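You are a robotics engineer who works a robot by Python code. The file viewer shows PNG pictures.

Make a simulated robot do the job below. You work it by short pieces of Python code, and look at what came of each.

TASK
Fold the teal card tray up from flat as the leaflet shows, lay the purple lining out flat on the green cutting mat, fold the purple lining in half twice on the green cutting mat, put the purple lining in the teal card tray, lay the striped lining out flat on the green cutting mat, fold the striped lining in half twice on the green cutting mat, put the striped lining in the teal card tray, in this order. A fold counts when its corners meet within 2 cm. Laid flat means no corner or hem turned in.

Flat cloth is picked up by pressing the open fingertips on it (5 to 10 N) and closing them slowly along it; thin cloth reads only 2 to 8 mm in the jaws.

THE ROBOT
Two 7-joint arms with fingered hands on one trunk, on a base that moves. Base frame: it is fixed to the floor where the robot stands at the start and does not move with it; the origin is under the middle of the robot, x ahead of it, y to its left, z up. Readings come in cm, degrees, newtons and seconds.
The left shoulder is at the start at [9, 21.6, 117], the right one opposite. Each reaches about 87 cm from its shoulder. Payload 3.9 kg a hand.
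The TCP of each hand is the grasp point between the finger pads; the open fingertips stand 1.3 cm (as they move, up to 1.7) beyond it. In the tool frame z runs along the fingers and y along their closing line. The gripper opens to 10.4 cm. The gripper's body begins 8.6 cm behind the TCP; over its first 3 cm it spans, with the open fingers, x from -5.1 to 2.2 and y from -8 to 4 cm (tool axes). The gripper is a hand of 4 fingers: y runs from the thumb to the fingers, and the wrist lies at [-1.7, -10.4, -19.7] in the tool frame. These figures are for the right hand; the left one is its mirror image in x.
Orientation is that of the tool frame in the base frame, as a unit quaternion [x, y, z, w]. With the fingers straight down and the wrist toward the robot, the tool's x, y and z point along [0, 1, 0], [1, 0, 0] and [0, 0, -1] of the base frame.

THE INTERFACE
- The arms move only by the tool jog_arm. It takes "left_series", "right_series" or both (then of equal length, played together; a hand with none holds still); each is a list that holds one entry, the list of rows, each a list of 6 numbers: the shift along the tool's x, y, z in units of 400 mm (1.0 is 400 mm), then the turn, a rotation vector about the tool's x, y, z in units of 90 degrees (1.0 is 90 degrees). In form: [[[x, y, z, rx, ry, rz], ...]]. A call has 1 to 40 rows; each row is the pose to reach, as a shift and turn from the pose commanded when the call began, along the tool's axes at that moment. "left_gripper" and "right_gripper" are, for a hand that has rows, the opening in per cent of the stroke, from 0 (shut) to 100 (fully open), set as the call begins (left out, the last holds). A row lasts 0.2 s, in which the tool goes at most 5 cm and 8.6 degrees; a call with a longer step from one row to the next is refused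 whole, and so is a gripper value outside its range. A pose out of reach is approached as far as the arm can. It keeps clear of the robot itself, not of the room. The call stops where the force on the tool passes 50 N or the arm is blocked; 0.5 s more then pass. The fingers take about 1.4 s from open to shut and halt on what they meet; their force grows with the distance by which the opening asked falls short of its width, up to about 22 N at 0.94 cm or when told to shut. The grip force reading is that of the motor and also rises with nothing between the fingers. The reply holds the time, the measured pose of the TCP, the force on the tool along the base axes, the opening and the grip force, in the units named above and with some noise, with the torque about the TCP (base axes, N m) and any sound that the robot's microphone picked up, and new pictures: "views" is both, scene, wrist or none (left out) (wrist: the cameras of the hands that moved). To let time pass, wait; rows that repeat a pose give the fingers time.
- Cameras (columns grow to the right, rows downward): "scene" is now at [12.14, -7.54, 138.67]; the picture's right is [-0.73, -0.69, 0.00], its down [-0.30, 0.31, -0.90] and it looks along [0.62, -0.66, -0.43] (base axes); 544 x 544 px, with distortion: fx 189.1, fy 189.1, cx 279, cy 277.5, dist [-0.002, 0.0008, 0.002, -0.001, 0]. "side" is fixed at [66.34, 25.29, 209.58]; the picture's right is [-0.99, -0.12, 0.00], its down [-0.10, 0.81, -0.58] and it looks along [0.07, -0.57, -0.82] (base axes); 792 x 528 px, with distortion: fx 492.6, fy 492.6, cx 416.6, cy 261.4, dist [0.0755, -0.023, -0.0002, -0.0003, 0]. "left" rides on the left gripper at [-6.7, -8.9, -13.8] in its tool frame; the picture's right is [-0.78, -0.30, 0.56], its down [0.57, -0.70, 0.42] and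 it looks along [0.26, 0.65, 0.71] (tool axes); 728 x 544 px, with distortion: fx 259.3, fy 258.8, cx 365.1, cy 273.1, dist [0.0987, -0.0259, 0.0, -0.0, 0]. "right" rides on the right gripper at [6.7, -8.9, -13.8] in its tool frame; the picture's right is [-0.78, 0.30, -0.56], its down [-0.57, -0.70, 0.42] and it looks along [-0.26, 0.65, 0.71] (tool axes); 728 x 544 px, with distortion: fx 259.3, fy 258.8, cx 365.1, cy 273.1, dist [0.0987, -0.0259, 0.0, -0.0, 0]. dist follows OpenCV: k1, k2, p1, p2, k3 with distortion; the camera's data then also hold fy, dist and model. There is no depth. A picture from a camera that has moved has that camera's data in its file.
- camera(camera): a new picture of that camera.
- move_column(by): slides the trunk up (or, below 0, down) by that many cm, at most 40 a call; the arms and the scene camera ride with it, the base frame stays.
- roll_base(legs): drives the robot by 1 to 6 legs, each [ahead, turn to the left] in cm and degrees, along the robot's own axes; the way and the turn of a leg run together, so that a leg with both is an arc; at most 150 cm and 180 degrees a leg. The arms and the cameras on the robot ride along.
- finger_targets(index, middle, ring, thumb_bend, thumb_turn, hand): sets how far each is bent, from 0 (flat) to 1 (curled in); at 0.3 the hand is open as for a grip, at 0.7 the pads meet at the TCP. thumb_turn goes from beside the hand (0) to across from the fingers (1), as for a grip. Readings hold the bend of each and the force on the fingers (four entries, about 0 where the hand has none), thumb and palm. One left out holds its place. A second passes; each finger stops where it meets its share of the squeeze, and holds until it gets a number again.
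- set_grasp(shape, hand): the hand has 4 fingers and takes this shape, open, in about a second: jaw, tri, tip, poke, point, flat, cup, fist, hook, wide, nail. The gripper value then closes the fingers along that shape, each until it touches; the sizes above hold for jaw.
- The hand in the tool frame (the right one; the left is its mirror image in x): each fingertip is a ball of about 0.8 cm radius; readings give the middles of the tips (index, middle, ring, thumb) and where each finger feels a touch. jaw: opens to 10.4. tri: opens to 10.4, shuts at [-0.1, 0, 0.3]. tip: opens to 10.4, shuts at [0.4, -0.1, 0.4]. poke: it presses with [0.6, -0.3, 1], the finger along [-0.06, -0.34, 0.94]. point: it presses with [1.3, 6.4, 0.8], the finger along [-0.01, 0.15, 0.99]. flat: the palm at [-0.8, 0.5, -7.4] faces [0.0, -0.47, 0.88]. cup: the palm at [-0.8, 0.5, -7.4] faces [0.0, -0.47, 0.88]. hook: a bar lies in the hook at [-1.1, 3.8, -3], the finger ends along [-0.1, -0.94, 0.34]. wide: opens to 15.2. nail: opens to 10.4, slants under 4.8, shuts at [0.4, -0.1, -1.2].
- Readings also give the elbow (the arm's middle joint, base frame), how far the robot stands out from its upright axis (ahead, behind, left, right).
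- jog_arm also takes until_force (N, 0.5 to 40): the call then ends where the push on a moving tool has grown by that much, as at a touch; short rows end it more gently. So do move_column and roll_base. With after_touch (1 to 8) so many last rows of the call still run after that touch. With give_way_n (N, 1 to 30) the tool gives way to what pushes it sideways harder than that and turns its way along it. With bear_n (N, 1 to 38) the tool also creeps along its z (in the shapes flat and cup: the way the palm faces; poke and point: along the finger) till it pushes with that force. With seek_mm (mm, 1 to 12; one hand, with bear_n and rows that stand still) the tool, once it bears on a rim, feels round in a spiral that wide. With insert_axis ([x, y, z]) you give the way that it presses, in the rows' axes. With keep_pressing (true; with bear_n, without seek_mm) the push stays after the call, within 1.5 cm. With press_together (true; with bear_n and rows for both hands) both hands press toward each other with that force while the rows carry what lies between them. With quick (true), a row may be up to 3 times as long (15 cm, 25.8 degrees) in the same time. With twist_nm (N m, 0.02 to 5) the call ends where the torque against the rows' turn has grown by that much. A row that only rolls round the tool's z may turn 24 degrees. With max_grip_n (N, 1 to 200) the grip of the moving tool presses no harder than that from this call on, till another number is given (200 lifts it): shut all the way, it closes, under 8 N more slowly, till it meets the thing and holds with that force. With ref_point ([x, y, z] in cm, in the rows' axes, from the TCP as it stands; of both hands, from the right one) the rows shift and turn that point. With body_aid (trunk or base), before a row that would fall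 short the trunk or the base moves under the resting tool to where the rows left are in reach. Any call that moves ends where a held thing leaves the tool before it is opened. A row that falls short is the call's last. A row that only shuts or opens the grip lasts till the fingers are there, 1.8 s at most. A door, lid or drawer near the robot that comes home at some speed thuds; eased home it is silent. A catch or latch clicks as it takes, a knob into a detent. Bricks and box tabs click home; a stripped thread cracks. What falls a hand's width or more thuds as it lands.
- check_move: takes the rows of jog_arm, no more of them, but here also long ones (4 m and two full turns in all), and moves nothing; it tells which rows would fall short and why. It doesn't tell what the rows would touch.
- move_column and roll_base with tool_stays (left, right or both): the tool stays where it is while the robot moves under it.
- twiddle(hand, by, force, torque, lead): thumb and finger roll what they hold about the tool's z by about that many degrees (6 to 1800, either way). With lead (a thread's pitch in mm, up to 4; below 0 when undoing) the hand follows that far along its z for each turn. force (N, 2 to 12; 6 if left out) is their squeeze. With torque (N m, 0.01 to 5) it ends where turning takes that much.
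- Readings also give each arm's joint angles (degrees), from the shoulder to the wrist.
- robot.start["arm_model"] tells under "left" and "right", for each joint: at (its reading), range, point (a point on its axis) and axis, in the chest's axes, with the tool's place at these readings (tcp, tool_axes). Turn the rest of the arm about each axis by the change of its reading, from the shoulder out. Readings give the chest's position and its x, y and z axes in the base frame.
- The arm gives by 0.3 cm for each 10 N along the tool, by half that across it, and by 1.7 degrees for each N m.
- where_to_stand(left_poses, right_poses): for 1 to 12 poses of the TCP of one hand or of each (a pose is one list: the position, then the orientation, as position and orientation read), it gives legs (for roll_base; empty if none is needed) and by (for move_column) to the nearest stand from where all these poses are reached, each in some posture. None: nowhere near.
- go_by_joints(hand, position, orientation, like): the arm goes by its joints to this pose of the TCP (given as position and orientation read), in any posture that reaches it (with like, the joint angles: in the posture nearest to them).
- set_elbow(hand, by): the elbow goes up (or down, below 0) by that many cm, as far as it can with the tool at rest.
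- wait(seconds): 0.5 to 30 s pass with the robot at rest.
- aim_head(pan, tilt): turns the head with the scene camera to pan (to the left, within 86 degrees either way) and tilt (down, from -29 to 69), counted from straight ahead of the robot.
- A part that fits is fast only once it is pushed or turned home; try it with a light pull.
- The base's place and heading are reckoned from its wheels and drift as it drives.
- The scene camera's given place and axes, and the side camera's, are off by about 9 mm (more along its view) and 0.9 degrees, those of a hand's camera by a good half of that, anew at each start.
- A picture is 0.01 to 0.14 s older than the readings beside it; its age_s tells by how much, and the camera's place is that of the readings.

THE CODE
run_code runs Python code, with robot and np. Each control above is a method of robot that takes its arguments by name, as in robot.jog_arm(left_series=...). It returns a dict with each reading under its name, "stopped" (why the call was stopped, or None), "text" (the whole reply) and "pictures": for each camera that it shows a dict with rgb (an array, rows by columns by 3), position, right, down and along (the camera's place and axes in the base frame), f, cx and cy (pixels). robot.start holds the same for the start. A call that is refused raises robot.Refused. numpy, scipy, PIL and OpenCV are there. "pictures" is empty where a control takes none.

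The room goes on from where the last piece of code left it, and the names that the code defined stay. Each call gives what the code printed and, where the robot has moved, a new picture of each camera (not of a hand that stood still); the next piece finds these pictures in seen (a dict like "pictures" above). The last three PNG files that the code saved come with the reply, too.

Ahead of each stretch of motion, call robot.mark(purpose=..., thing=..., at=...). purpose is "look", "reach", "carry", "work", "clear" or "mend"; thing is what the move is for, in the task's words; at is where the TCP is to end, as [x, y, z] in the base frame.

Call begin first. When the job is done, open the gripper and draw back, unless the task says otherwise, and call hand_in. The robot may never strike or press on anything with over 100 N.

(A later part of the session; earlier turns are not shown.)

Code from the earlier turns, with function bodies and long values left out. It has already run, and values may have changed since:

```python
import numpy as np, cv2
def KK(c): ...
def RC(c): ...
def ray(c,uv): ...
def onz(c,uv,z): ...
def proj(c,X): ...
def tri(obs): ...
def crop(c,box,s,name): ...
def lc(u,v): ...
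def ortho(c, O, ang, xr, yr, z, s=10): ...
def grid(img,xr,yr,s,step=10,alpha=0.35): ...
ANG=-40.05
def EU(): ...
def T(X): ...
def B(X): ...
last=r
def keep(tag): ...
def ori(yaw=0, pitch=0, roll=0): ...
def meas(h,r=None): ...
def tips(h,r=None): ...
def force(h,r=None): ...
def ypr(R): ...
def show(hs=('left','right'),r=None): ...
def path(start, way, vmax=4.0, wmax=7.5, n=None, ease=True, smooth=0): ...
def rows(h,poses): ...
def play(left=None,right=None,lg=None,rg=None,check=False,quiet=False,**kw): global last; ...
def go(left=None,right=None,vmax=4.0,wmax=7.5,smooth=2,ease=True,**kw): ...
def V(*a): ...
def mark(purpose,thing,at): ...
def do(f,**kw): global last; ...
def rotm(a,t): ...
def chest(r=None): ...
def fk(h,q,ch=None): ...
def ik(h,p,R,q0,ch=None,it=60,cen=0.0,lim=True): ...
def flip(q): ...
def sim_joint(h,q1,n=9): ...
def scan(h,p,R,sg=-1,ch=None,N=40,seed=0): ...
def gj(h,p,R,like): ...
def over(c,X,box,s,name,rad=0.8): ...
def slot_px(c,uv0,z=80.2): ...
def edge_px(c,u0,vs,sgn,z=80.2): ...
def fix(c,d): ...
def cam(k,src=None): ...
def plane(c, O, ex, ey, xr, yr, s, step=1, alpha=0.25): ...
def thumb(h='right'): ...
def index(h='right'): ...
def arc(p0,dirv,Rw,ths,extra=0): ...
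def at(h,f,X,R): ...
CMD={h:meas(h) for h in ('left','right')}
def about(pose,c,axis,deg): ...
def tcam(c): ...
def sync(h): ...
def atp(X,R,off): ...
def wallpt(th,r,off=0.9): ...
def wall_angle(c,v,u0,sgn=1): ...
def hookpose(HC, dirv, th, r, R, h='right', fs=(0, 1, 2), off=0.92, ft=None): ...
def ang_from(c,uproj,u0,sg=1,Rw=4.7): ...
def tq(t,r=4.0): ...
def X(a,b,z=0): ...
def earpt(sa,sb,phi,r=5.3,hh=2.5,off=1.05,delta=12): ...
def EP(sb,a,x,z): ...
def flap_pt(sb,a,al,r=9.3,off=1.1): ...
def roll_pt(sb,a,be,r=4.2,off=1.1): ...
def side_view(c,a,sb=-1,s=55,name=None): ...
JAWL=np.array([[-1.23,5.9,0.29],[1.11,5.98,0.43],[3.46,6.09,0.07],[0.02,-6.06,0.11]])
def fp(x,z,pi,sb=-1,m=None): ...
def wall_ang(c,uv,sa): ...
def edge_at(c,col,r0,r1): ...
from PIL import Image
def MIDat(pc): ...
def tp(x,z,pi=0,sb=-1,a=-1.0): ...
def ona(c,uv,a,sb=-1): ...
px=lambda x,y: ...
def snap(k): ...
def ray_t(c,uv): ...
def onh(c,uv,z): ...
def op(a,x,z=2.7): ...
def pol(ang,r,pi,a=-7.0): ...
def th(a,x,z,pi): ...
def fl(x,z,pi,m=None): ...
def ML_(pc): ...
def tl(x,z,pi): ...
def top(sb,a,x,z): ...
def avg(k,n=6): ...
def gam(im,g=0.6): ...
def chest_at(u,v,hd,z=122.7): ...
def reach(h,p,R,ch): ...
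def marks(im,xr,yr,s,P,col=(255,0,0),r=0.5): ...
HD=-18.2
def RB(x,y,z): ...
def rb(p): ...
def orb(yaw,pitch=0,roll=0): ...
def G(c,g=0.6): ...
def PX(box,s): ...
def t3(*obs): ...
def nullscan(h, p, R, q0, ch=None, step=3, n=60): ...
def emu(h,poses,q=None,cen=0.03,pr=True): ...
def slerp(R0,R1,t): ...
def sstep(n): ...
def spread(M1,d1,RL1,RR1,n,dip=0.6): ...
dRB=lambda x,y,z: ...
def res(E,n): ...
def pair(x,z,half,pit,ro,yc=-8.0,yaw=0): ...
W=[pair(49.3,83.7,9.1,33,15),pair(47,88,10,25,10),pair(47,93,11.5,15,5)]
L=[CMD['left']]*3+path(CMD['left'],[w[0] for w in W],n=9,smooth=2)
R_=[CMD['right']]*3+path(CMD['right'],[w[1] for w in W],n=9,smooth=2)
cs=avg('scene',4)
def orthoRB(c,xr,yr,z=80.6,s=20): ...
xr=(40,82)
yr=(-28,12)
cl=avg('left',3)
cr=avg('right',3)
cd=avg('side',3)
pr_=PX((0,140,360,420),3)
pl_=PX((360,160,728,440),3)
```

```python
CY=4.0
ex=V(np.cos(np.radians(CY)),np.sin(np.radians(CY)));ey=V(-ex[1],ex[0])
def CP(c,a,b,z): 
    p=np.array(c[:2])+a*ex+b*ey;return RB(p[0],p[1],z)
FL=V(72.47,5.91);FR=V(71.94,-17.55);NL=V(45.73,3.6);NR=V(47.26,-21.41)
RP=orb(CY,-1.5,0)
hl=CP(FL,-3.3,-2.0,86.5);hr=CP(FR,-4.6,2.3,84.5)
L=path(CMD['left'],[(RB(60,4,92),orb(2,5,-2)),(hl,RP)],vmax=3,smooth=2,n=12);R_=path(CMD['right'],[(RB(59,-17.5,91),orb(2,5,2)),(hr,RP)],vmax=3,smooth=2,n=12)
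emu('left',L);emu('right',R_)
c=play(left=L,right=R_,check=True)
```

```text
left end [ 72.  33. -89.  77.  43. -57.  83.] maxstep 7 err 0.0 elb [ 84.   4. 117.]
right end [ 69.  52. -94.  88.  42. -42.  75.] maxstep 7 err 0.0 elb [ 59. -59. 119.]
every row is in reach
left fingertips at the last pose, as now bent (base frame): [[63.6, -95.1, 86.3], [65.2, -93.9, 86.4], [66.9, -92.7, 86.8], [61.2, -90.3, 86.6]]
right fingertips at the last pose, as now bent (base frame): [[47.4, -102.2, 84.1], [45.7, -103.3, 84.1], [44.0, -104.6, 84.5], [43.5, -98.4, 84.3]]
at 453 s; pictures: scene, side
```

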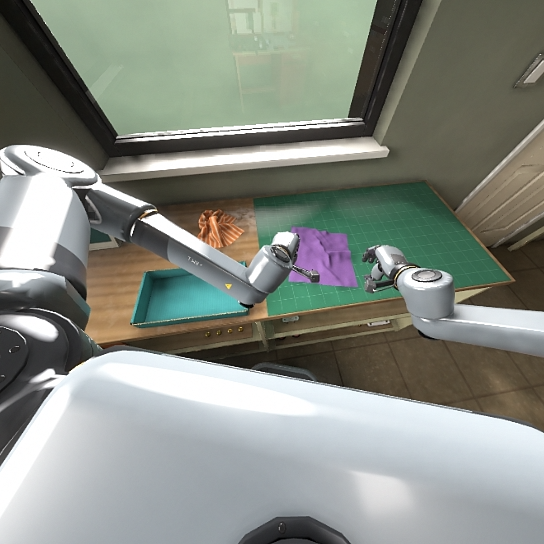

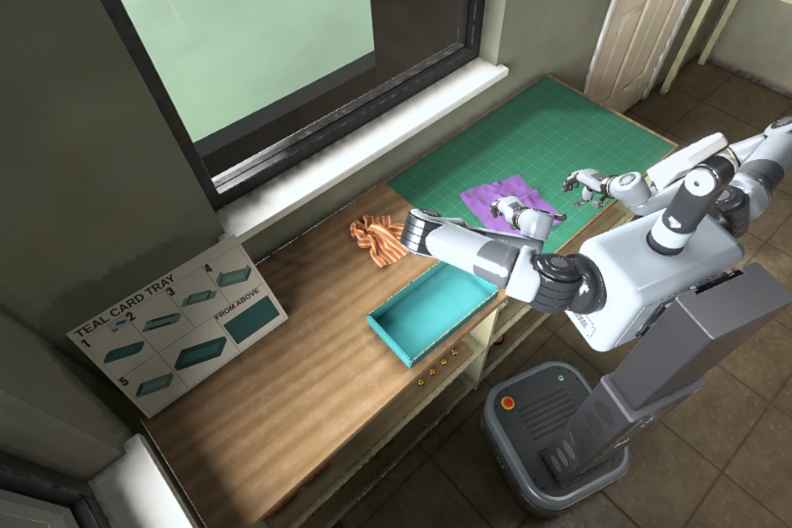

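```python
RS=orb(CY,-4,0)
hr=CP(FR,-4.6,2.3,83.0)
L=path(CMD['left'],[(RB(60,4,92),orb(2,5,-2)),(hl,RP)],vmax=3,smooth=2,n=13);R_=path(CMD['right'],[(RB(59,-17.5,91),orb(2,5,2)),(hr+V(0,0,2)+dRB(-0.8,0,0),RS),(hr,RS)],vmax=3,smooth=2,n=13)
mark('reach','purple lining',hr)
play(left=L,right=R_,lg=44,rg=44)
go(right=[(hr-V(0,0,1.8),RS)],vmax=0.3,ease=False,smooth=0,until_force=2.5)
print(rb(tips('right')))
cr=snap('right');crop(cr,(200,180,500,460),3,'a.png')
```

```text
t 455.7 stopped None ["left joints allow a turn about the tool's z of: [40.0, -60.0]", "right joints allow a turn about the tool's z of: [40.0, -20.0]", 'stops so far: 2, the hardest at 71 N']
  left p [107.6  -30.35  86.81] ypr [-13.9  -1.8   0.1] F [-0.2  0.7  0.4] open 4.51 grip 0.0 ff [0.0, 0.1, 0.0, 0.1, 0.1, 0.0] elb [ 85.   3. 122.] q [  82   32 -104   77   51  -49   91]
  right p [ 99.23 -47.91  83.01] ypr [-14.2  -4.1  -0. ] F [-1.  -0.5  0.2] open 4.49 grip 0.2 ff [0.0, 0.1, 0.0, 0.0, 0.0, 0.0] elb [ 63. -57. 123.] q [  80   47 -114   85   48  -32   84]
t 457.4 stopped stopped in row 6 (right hand): the force on the tool changed by as much as was asked; the commanded pose now lies on the row's line, as far along as the tool got ["right joints allow a turn about the tool's z of: [50.0, -20.0]", 'stops so far: 2, the hardest at 71 N', "stopped in row 6 (right hand): the force on the tool changed by as much as was asked; the commanded pose now lies on the row's line, as far along as the tool got"]
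  right p [ 99.34 -48.03  81.86] ypr [-14.2  -4.    0.1] F [-0.1  0.4  0.5] open 4.6 grip 0.0 ff [0.0, 0.0, 0.0, 0.1, 0.0, 0.0] elb [ 62. -56. 122.] q [  79   46 -113   83   47  -32   85]
[[ 70.11 -14.38  81.26]
 [ 70.27 -16.51  81.28]
 [ 70.42 -18.59  81.65]
 [ 63.9  -15.85  81.79]]
at 457 s; pictures: scene, right, left, side, a.png
```

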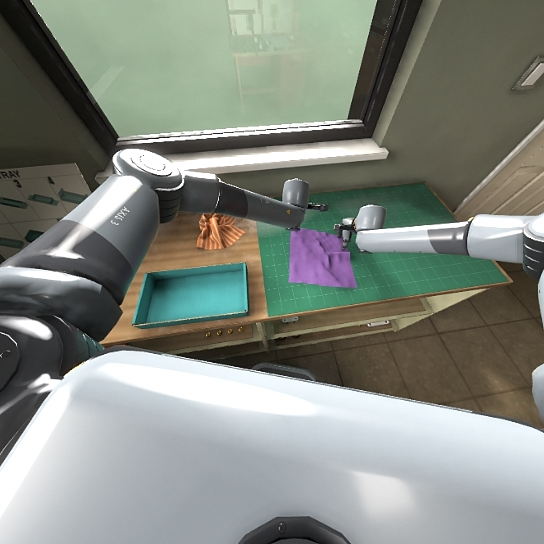

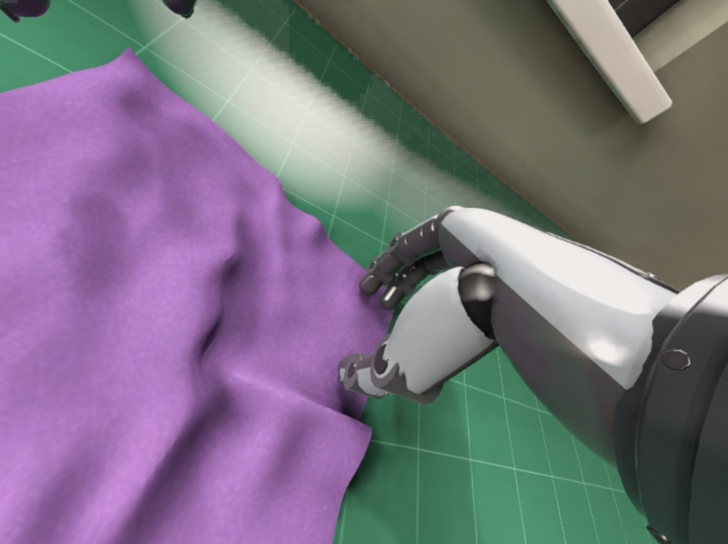

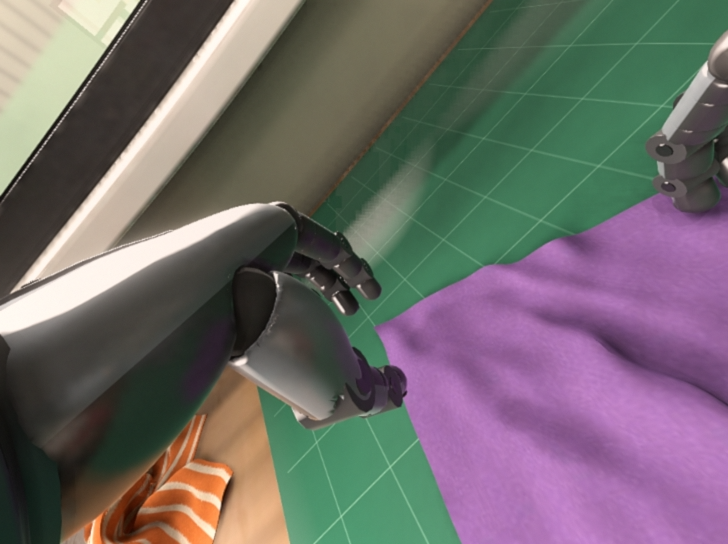

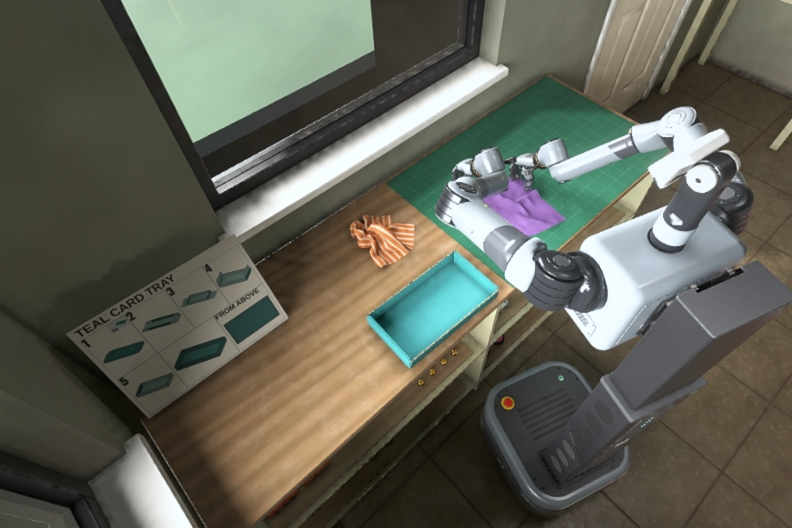

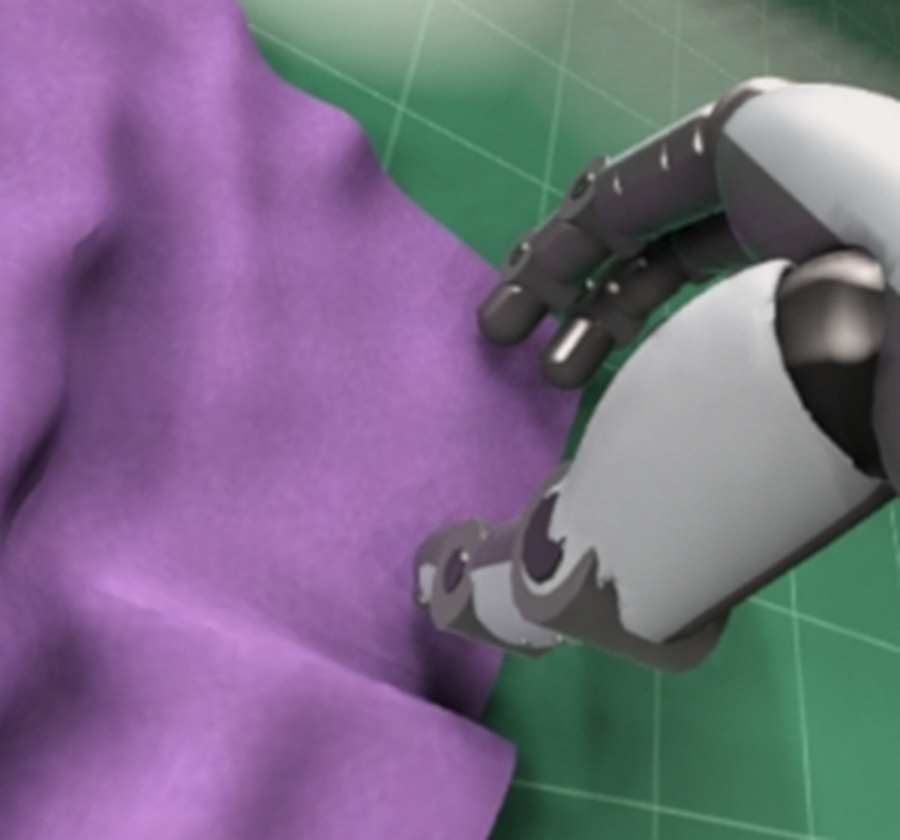

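```python
p0=CMD['right'][0];p1=p0+dRB(2.3,-1.4,0)
mark('work','purple lining',p1)
play(right=[CMD['right']]+path((p0,RS),[(p1,RS)],n=6),bear_n=3)
print(rb(tips('right')))
p2=CMD['right'][0]+V(0,0,2.6)+dRB(0.9,0,0)
go(right=[(CMD['right'][0]+V(0,0,1),RS),(p2,RP)],left=[(hl-V(0,0,2.0),RP)],vmax=1.2)
cl=avg('left',2);cr=avg('right',2);cs=avg('scene',2)
Image.fromarray(np.hstack([grid(orthoRB(c,xr,yr,80.6,16),xr,yr,16,5,0.25) for c in (cl,cr,cs)])).save('c.png')
```

```text
t 459.1 stopped None ["right joints allow a turn about the tool's z of: [50.0, -20.0]", 'stops so far: 2, the hardest at 71 N']
  right p [101.03 -49.91  81.83] ypr [-14.1  -3.8   0.1] F [-0.8 -0.1  3.8] open 4.48 grip 0.1 ff [0.1, 0.0, 0.0, 0.0, 0.0, 0.0] elb [ 64. -55. 122.] q [  79   44 -114   77   53  -28   79]
[[ 72.2  -15.82  81.28]
 [ 72.46 -17.77  81.25]
 [ 72.61 -19.84  81.63]
 [ 66.09 -17.12  81.76]]
t 460.5 stopped None ["left joints allow a turn about the tool's z of: [40.0, -50.0]", "right joints allow a turn about the tool's z of: [50.0, -20.0]", 'stops so far: 2, the hardest at 71 N']
  left p [107.49 -30.52  84.89] ypr [-13.9  -1.7   0.1] F [-0.1 -0.1  0.9] open 4.51 grip 0.0 ff [0.0, 0.0, 0.0, 0.1, 0.0, 0.0] elb [ 84.   2. 120.] q [  80   31 -104   74   49  -48   92]
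  right p [101.85 -50.36  84.31] ypr [-14.2  -1.9  -0.2] F [ 0.5  0.4 -0.6] open 4.57 grip 0.1 ff [0.1, 0.0, 0.1, 0.0, 0.0, 0.0] elb [ 63. -56. 123.] q [  80   46 -112   79   51  -30   79]
at 460 s; pictures: scene, right, left, side, c.png
```

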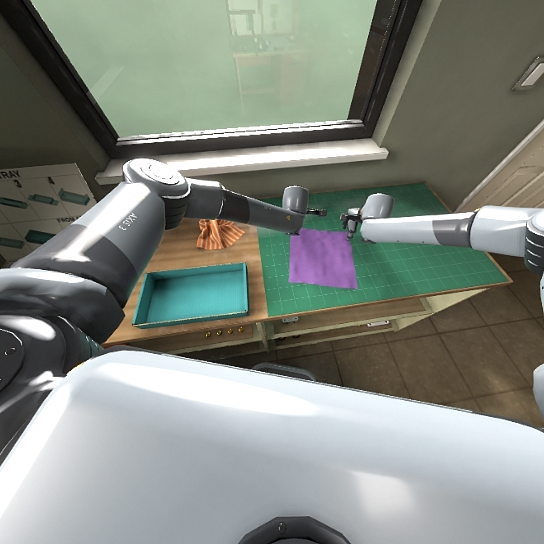

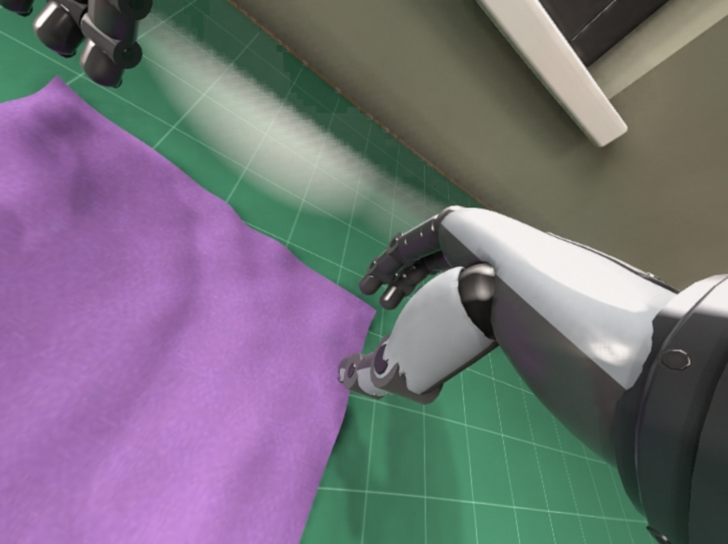

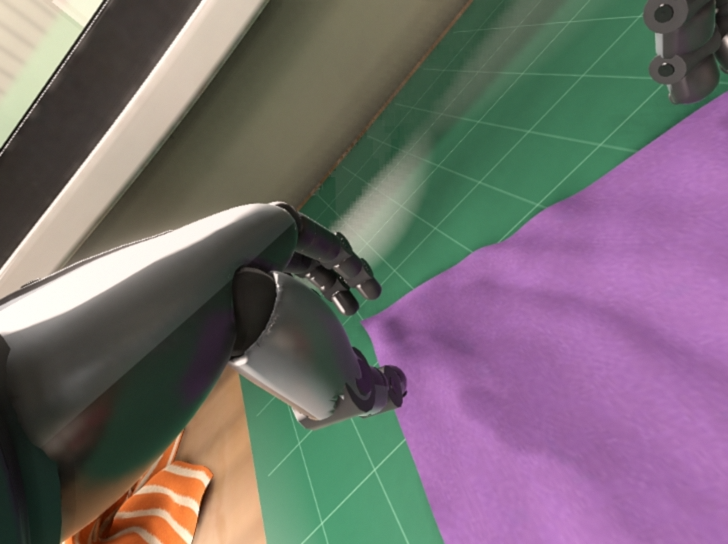

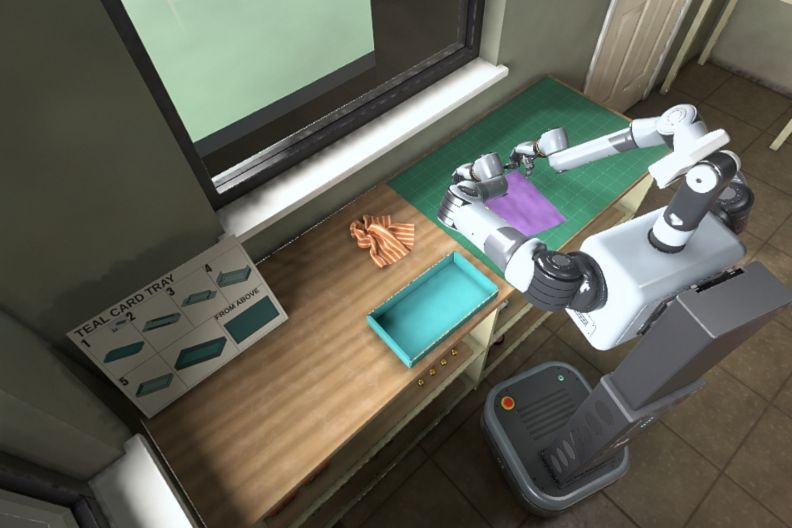

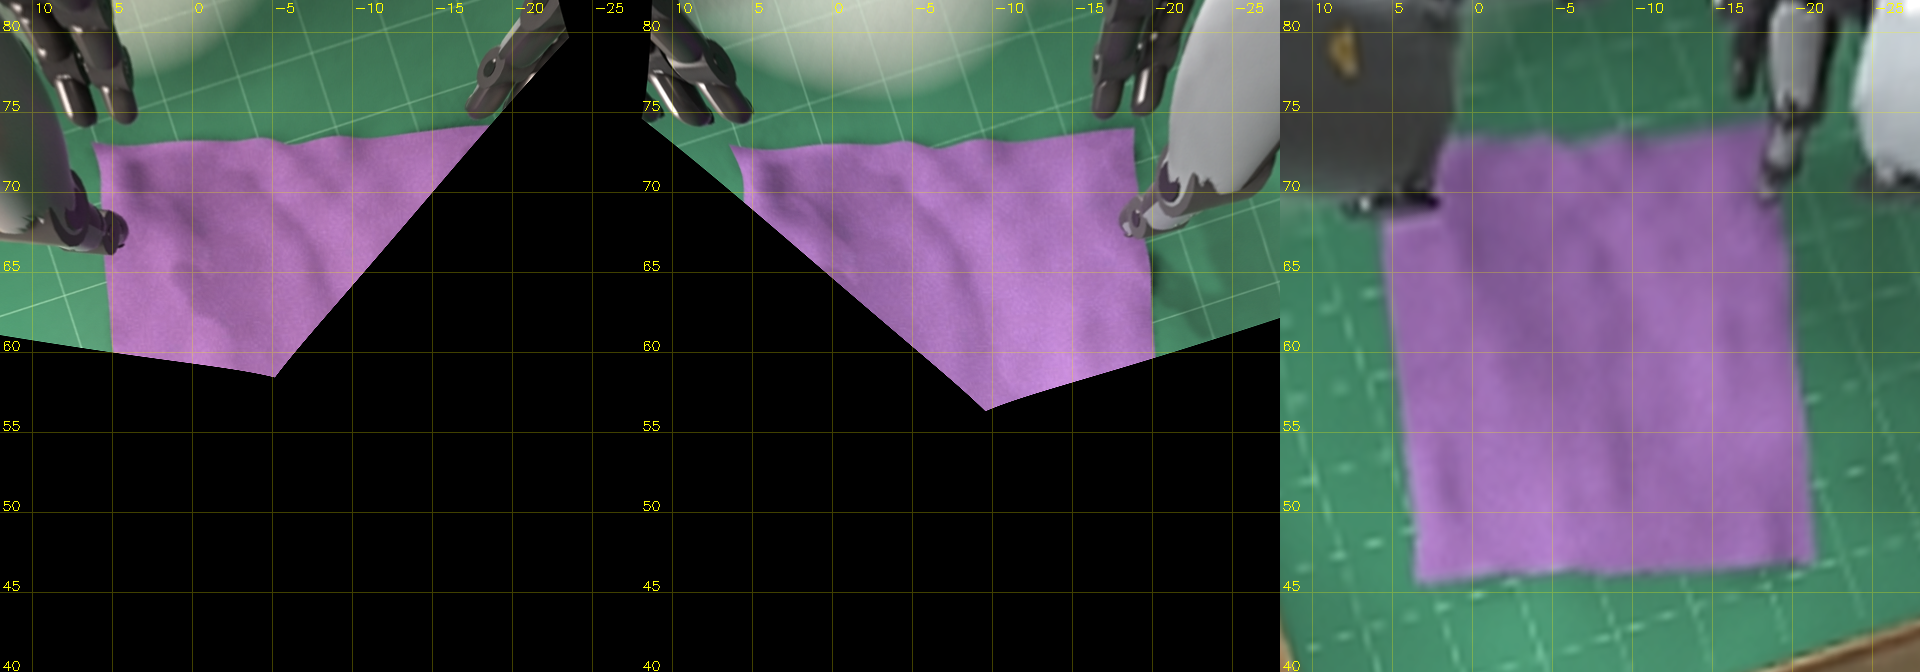

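```python
FL=V(72.6,5.9);FR=V(74.0,-18.9)
RP=orb(CY-0.5,0.3,0)
gl=CP(FL,-3.35,-2.3,82.0);gr=CP(FR,-3.35,2.3,82.0)
mark('reach','purple lining',gr)
go(left=[(gl+V(0,0,1),RP),(gl,RP)],right=[(gr+V(0,0,1),RP),(gr,RP)],vmax=0.7)
play(left=[CMD['left']]*4,right=[CMD['right']]*4,bear_n=6)
print(rb(tips('left')),rb(tips('right')))
cl=snap('left');cr=snap('right')
Image.fromarray(np.hstack([cv2.resize(cl['rgb'][230:450,270:490],None,fx=4,fy=4,interpolation=cv2.INTER_CUBIC),cv2.resize(cr['rgb'][230:450,240:460],None,fx=4,fy=4,interpolation=cv2.INTER_CUBIC)])).save('a.png')
```

```text
t 462.0 stopped None ["left joints allow a turn about the tool's z of: [40.0, -50.0]", "right joints allow a turn about the tool's z of: [50.0, -30.0]", 'stops so far: 2, the hardest at 71 N']
  left p [107.62 -30.78  82.39] ypr [-14.6  -0.    0.4] F [-0.1  0.6 -0.1] open 4.51 grip 0.0 ff [0.0, 0.1, 0.0, 0.0, 0.0, 0.1] elb [ 84.   1. 118.] q [  77   28 -105   71   45  -46   94]
  right p [102.12 -50.42  82.02] ypr [-14.7  -0.1  -0.1] F [-0.2 -0.1  0.1] open 4.57 grip 0.1 ff [0.1, 0.0, 0.1, 0.0, 0.0, 0.0] elb [ 63. -56. 120.] q [  76   44 -111   75   44  -29   84]
t 463.3 stopped None ["left joints allow a turn about the tool's z of: [40.0, -50.0]", "right joints allow a turn about the tool's z of: [50.0, -20.0]", 'stops so far: 2, the hardest at 71 N']
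  left p [107.59 -30.83  81.61] ypr [-14.4   0.5   0.3] F [0.2 0.8 3.2] open 4.51 grip 0.0 ff [0.0, 0.0, 0.0, 0.0, 0.1, 0.1] elb [ 84.   1. 117.] q [  76   27 -105   69   44  -46   94]
  right p [102.23 -50.4   81.64] ypr [-14.7   0.3   0. ] F [-0.5 -1.4  6.5] open 4.59 grip 0.0 ff [0.0, 0.0, 0.0, 0.0, 0.0, 0.0] elb [ 63. -56. 120.] q [  75   44 -110   74   43  -28   84]
[[72.61  2.52 81.21]
 [72.51  4.52 81.35]
 [72.49  6.63 81.64]
 [66.51  3.08 81.29]] [[ 73.54 -15.86  81.17]
 [ 73.79 -17.89  81.28]
 [ 73.88 -19.96  81.66]
 [ 67.4  -17.17  81.34]]
at 463 s; pictures: scene, right, left, side, a.png
```

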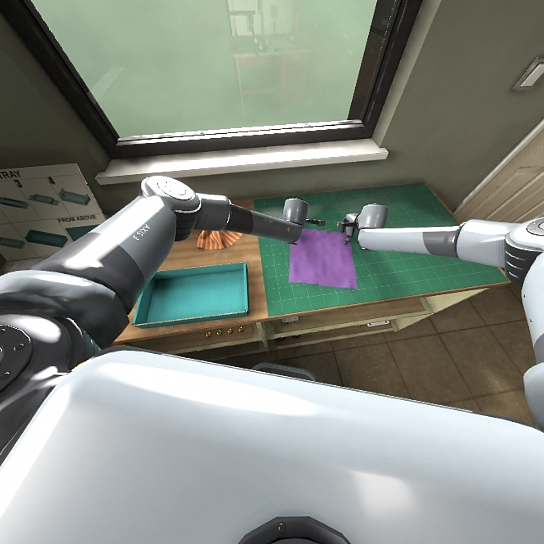

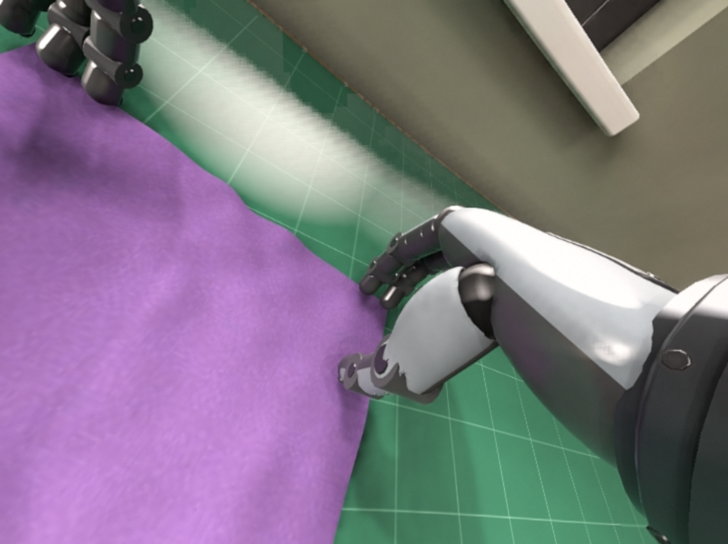

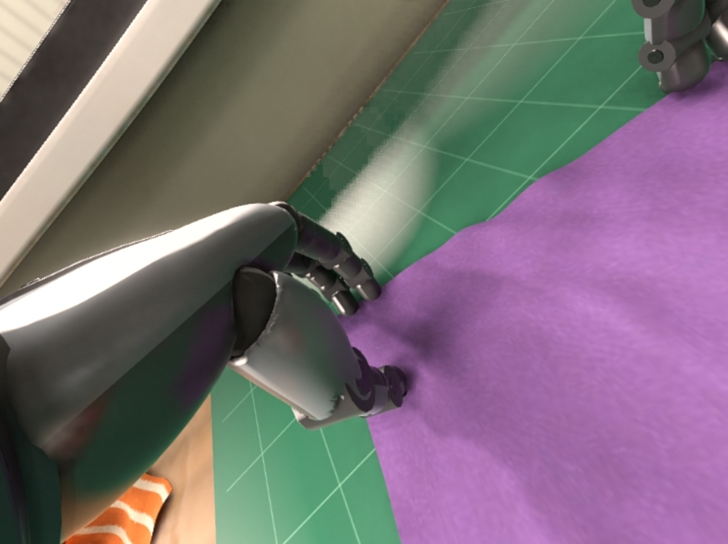

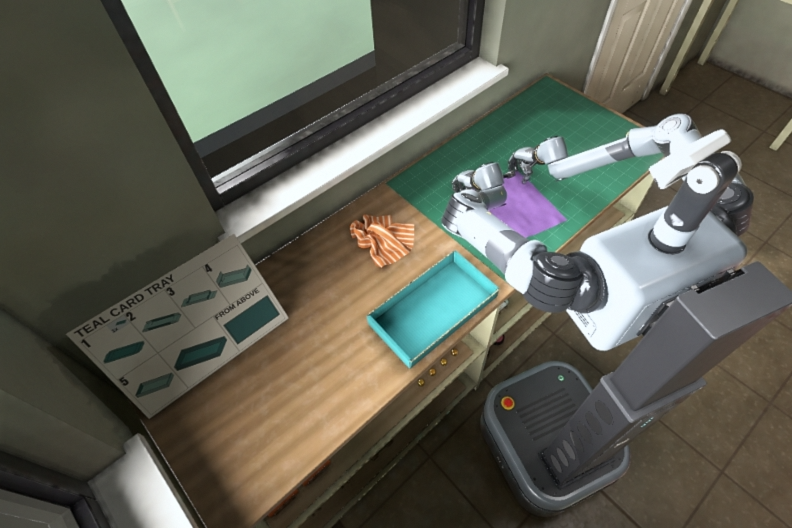

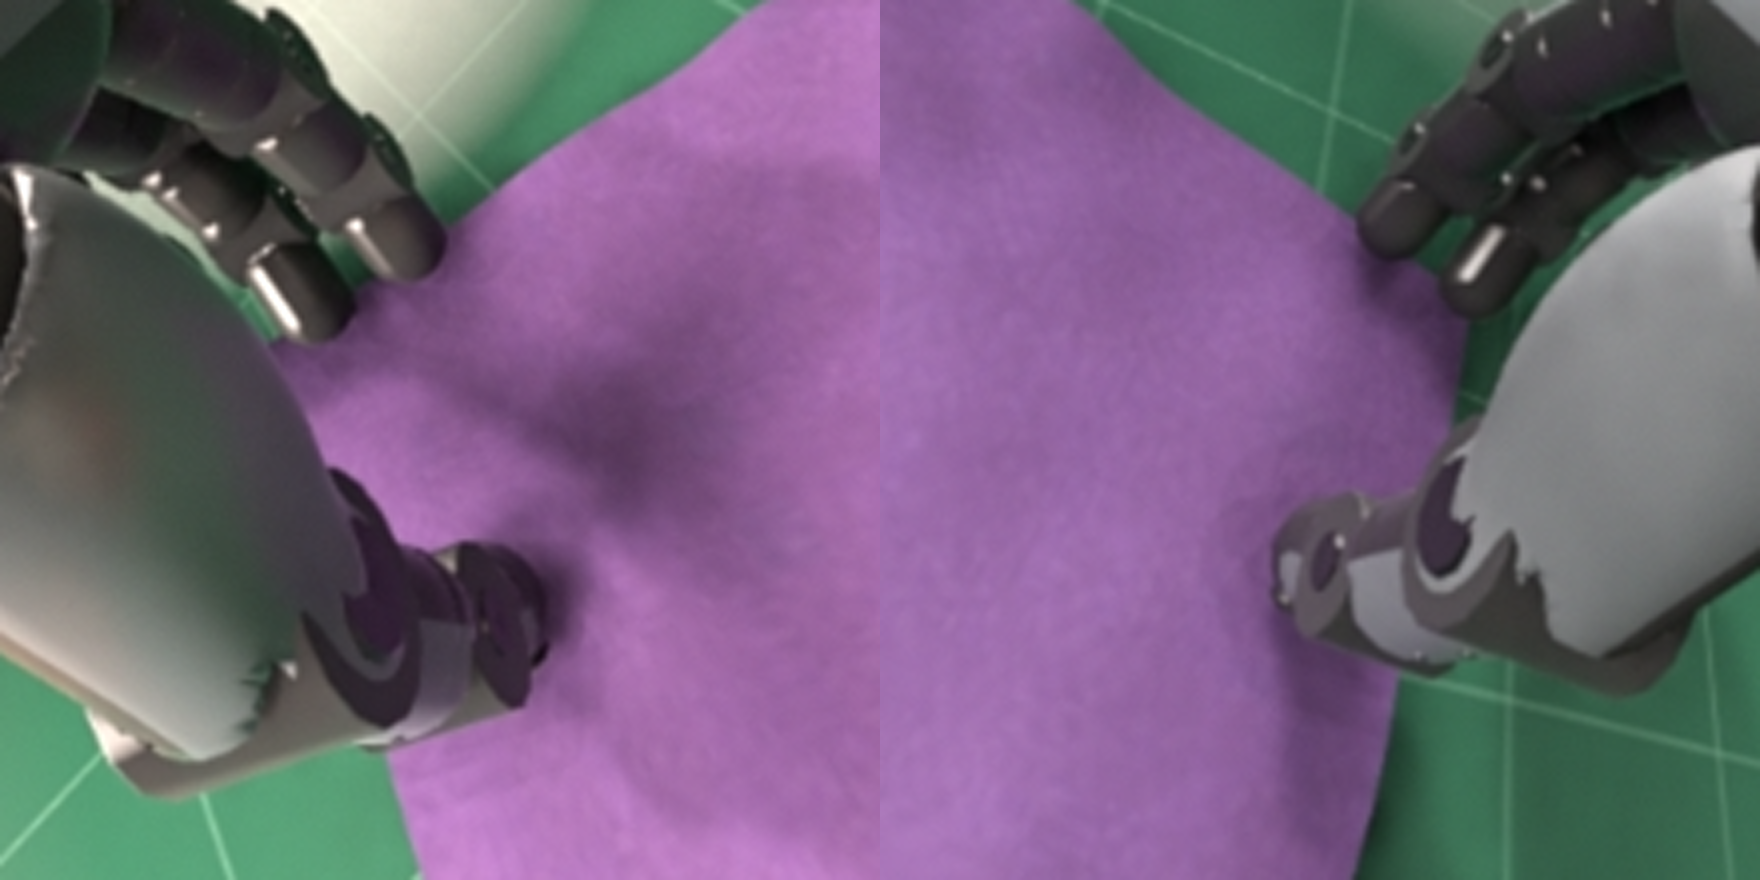

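```python
def both(name='a.png',s=4):
    global cl,cr
    cl=snap('left');cr=snap('right')
    Image.fromarray(np.hstack([cv2.resize(cl['rgb'][230:450,270:490],None,fx=s,fy=s,interpolation=cv2.INTER_CUBIC),cv2.resize(cr['rgb'][230:450,240:460],None,fx=s,fy=s,interpolation=cv2.INTER_CUBIC)])).save(name)
play(left=[CMD['left']]*10,right=[CMD['right']]*10,bear_n=6,lg=0,rg=0,max_grip_n=7.5)
print(last['left_fingertips'],last['right_fingertips'])
both()
```

```text
t 465.9 stopped None ["left joints allow a turn about the tool's z of: [40.0, -50.0]", "right joints allow a turn about the tool's z of: [50.0, -20.0]", 'stops so far: 2, the hardest at 71 N']
  left p [107.52 -30.7   81.67] ypr [-14.6   0.2   0.2] F [-1.4  0.5  6.8] open 0.03 grip 7.7 ff [0.0, 0.0, 0.0, 0.0, 0.1, 0.0] elb [ 84.   1. 117.] q [  76   27 -105   69   44  -46   94]
  right p [102.08 -50.4   81.64] ypr [-14.7   0.1   0.1] F [-0.5  0.8  4.9] open 0.0 grip 7.2 ff [0.1, 0.0, 0.0, 0.1, 0.1, 0.0] elb [ 63. -56. 120.] q [  75   44 -110   74   44  -28   84]
[[-0.65, -0.1, 0.26], [1.04, 0.43, 0.55], [2.9, 0.06, 0.08], [-0.04, -0.8, 0.4]] [[0.72, 0.41, 0.32], [-1.15, 0.26, 0.28], [-2.91, 0.01, 0.04], [-0.03, -1.11, 0.31]]
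at 466 s; pictures: scene, right, left, side, a.png
```

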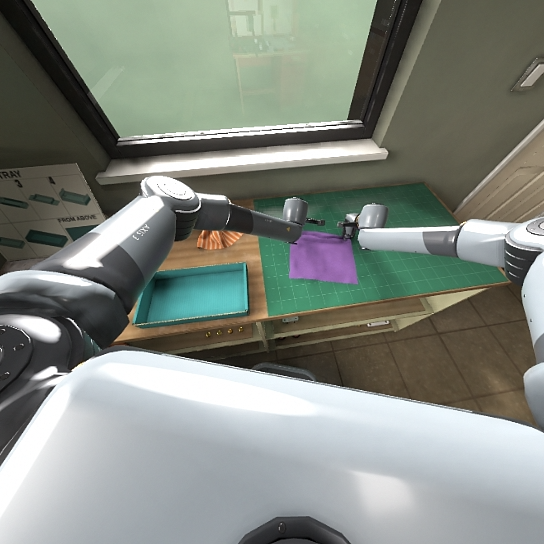

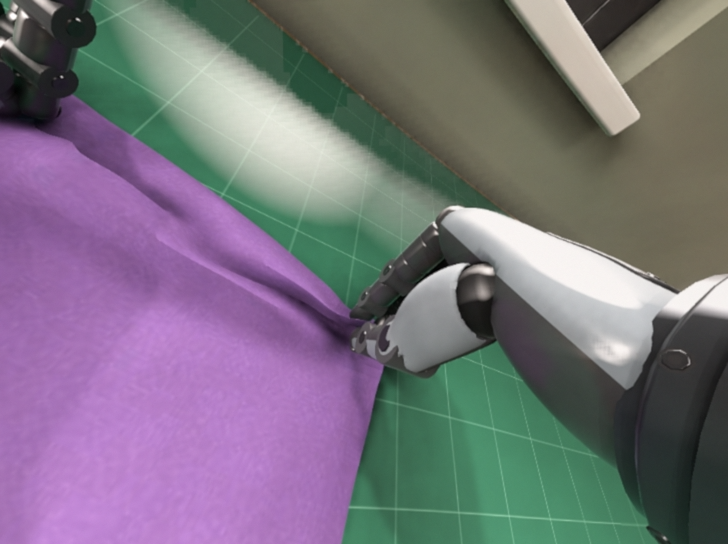

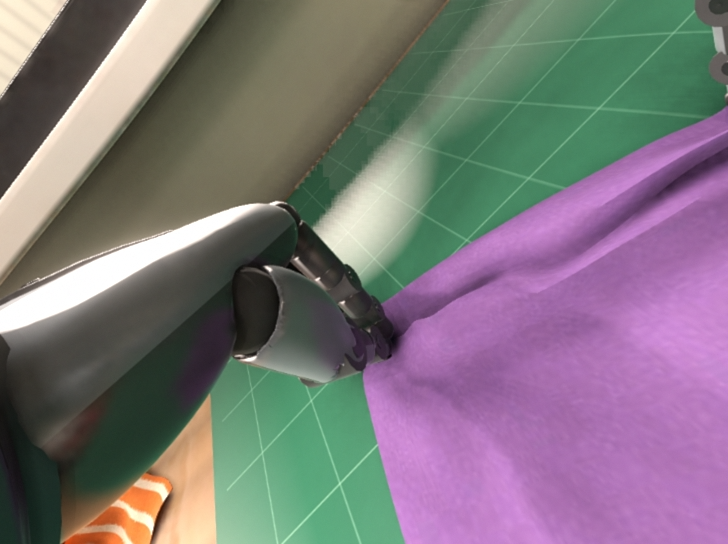

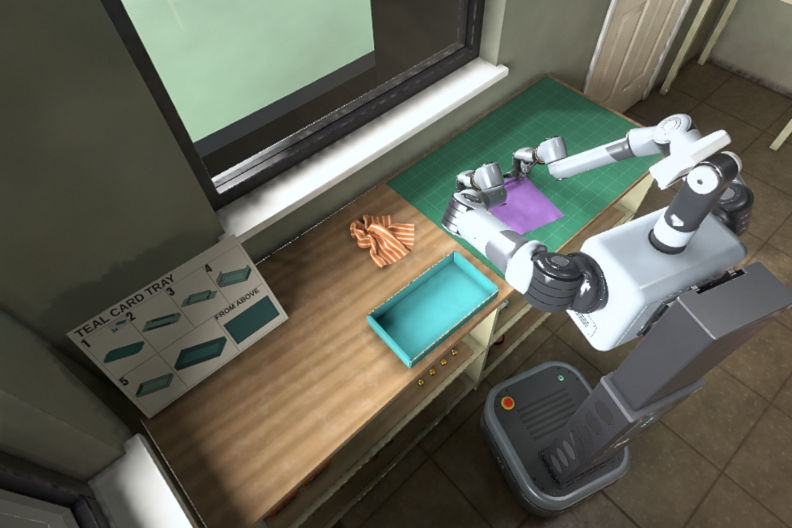

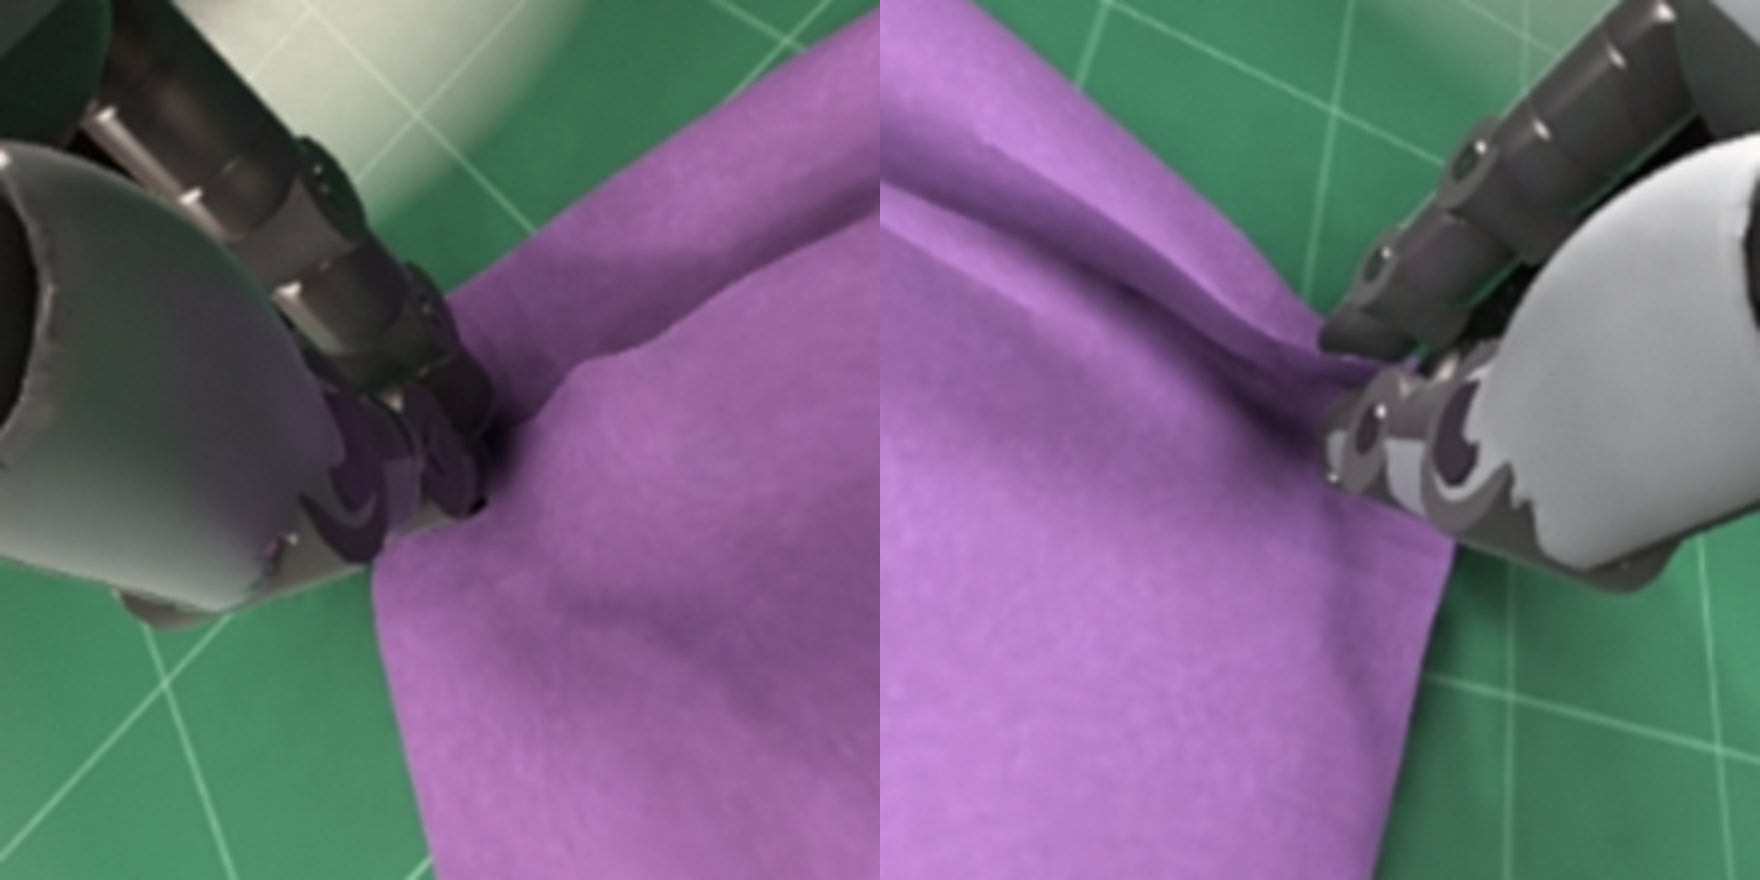

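```python
cl=avg('left',2);cr=avg('right',2);cs=avg('scene',3);cd=avg('side',3)
crop(G(cr,0.7),(0,0,220,200),5,'a.png')
crop(G(cl,0.6),(300,270,460,410),7,'b.png')
Image.fromarray(np.hstack([grid(orthoRB(c,xr,yr,80.6,16),xr,yr,16,5,0.25) for c in (cl,cr,cs)])).save('c.png')
print([l for l in last['text'].split('\n') if 'touch' in l or 'bend' in l])
```

```text
['left_bend: [0.71, 0.71, 0.72, 0.7, 1.0]', 'right_bend: [0.7, 0.71, 0.72, 0.69, 1.0]']
at 466 s; pictures: a.png, b.png, c.png
```

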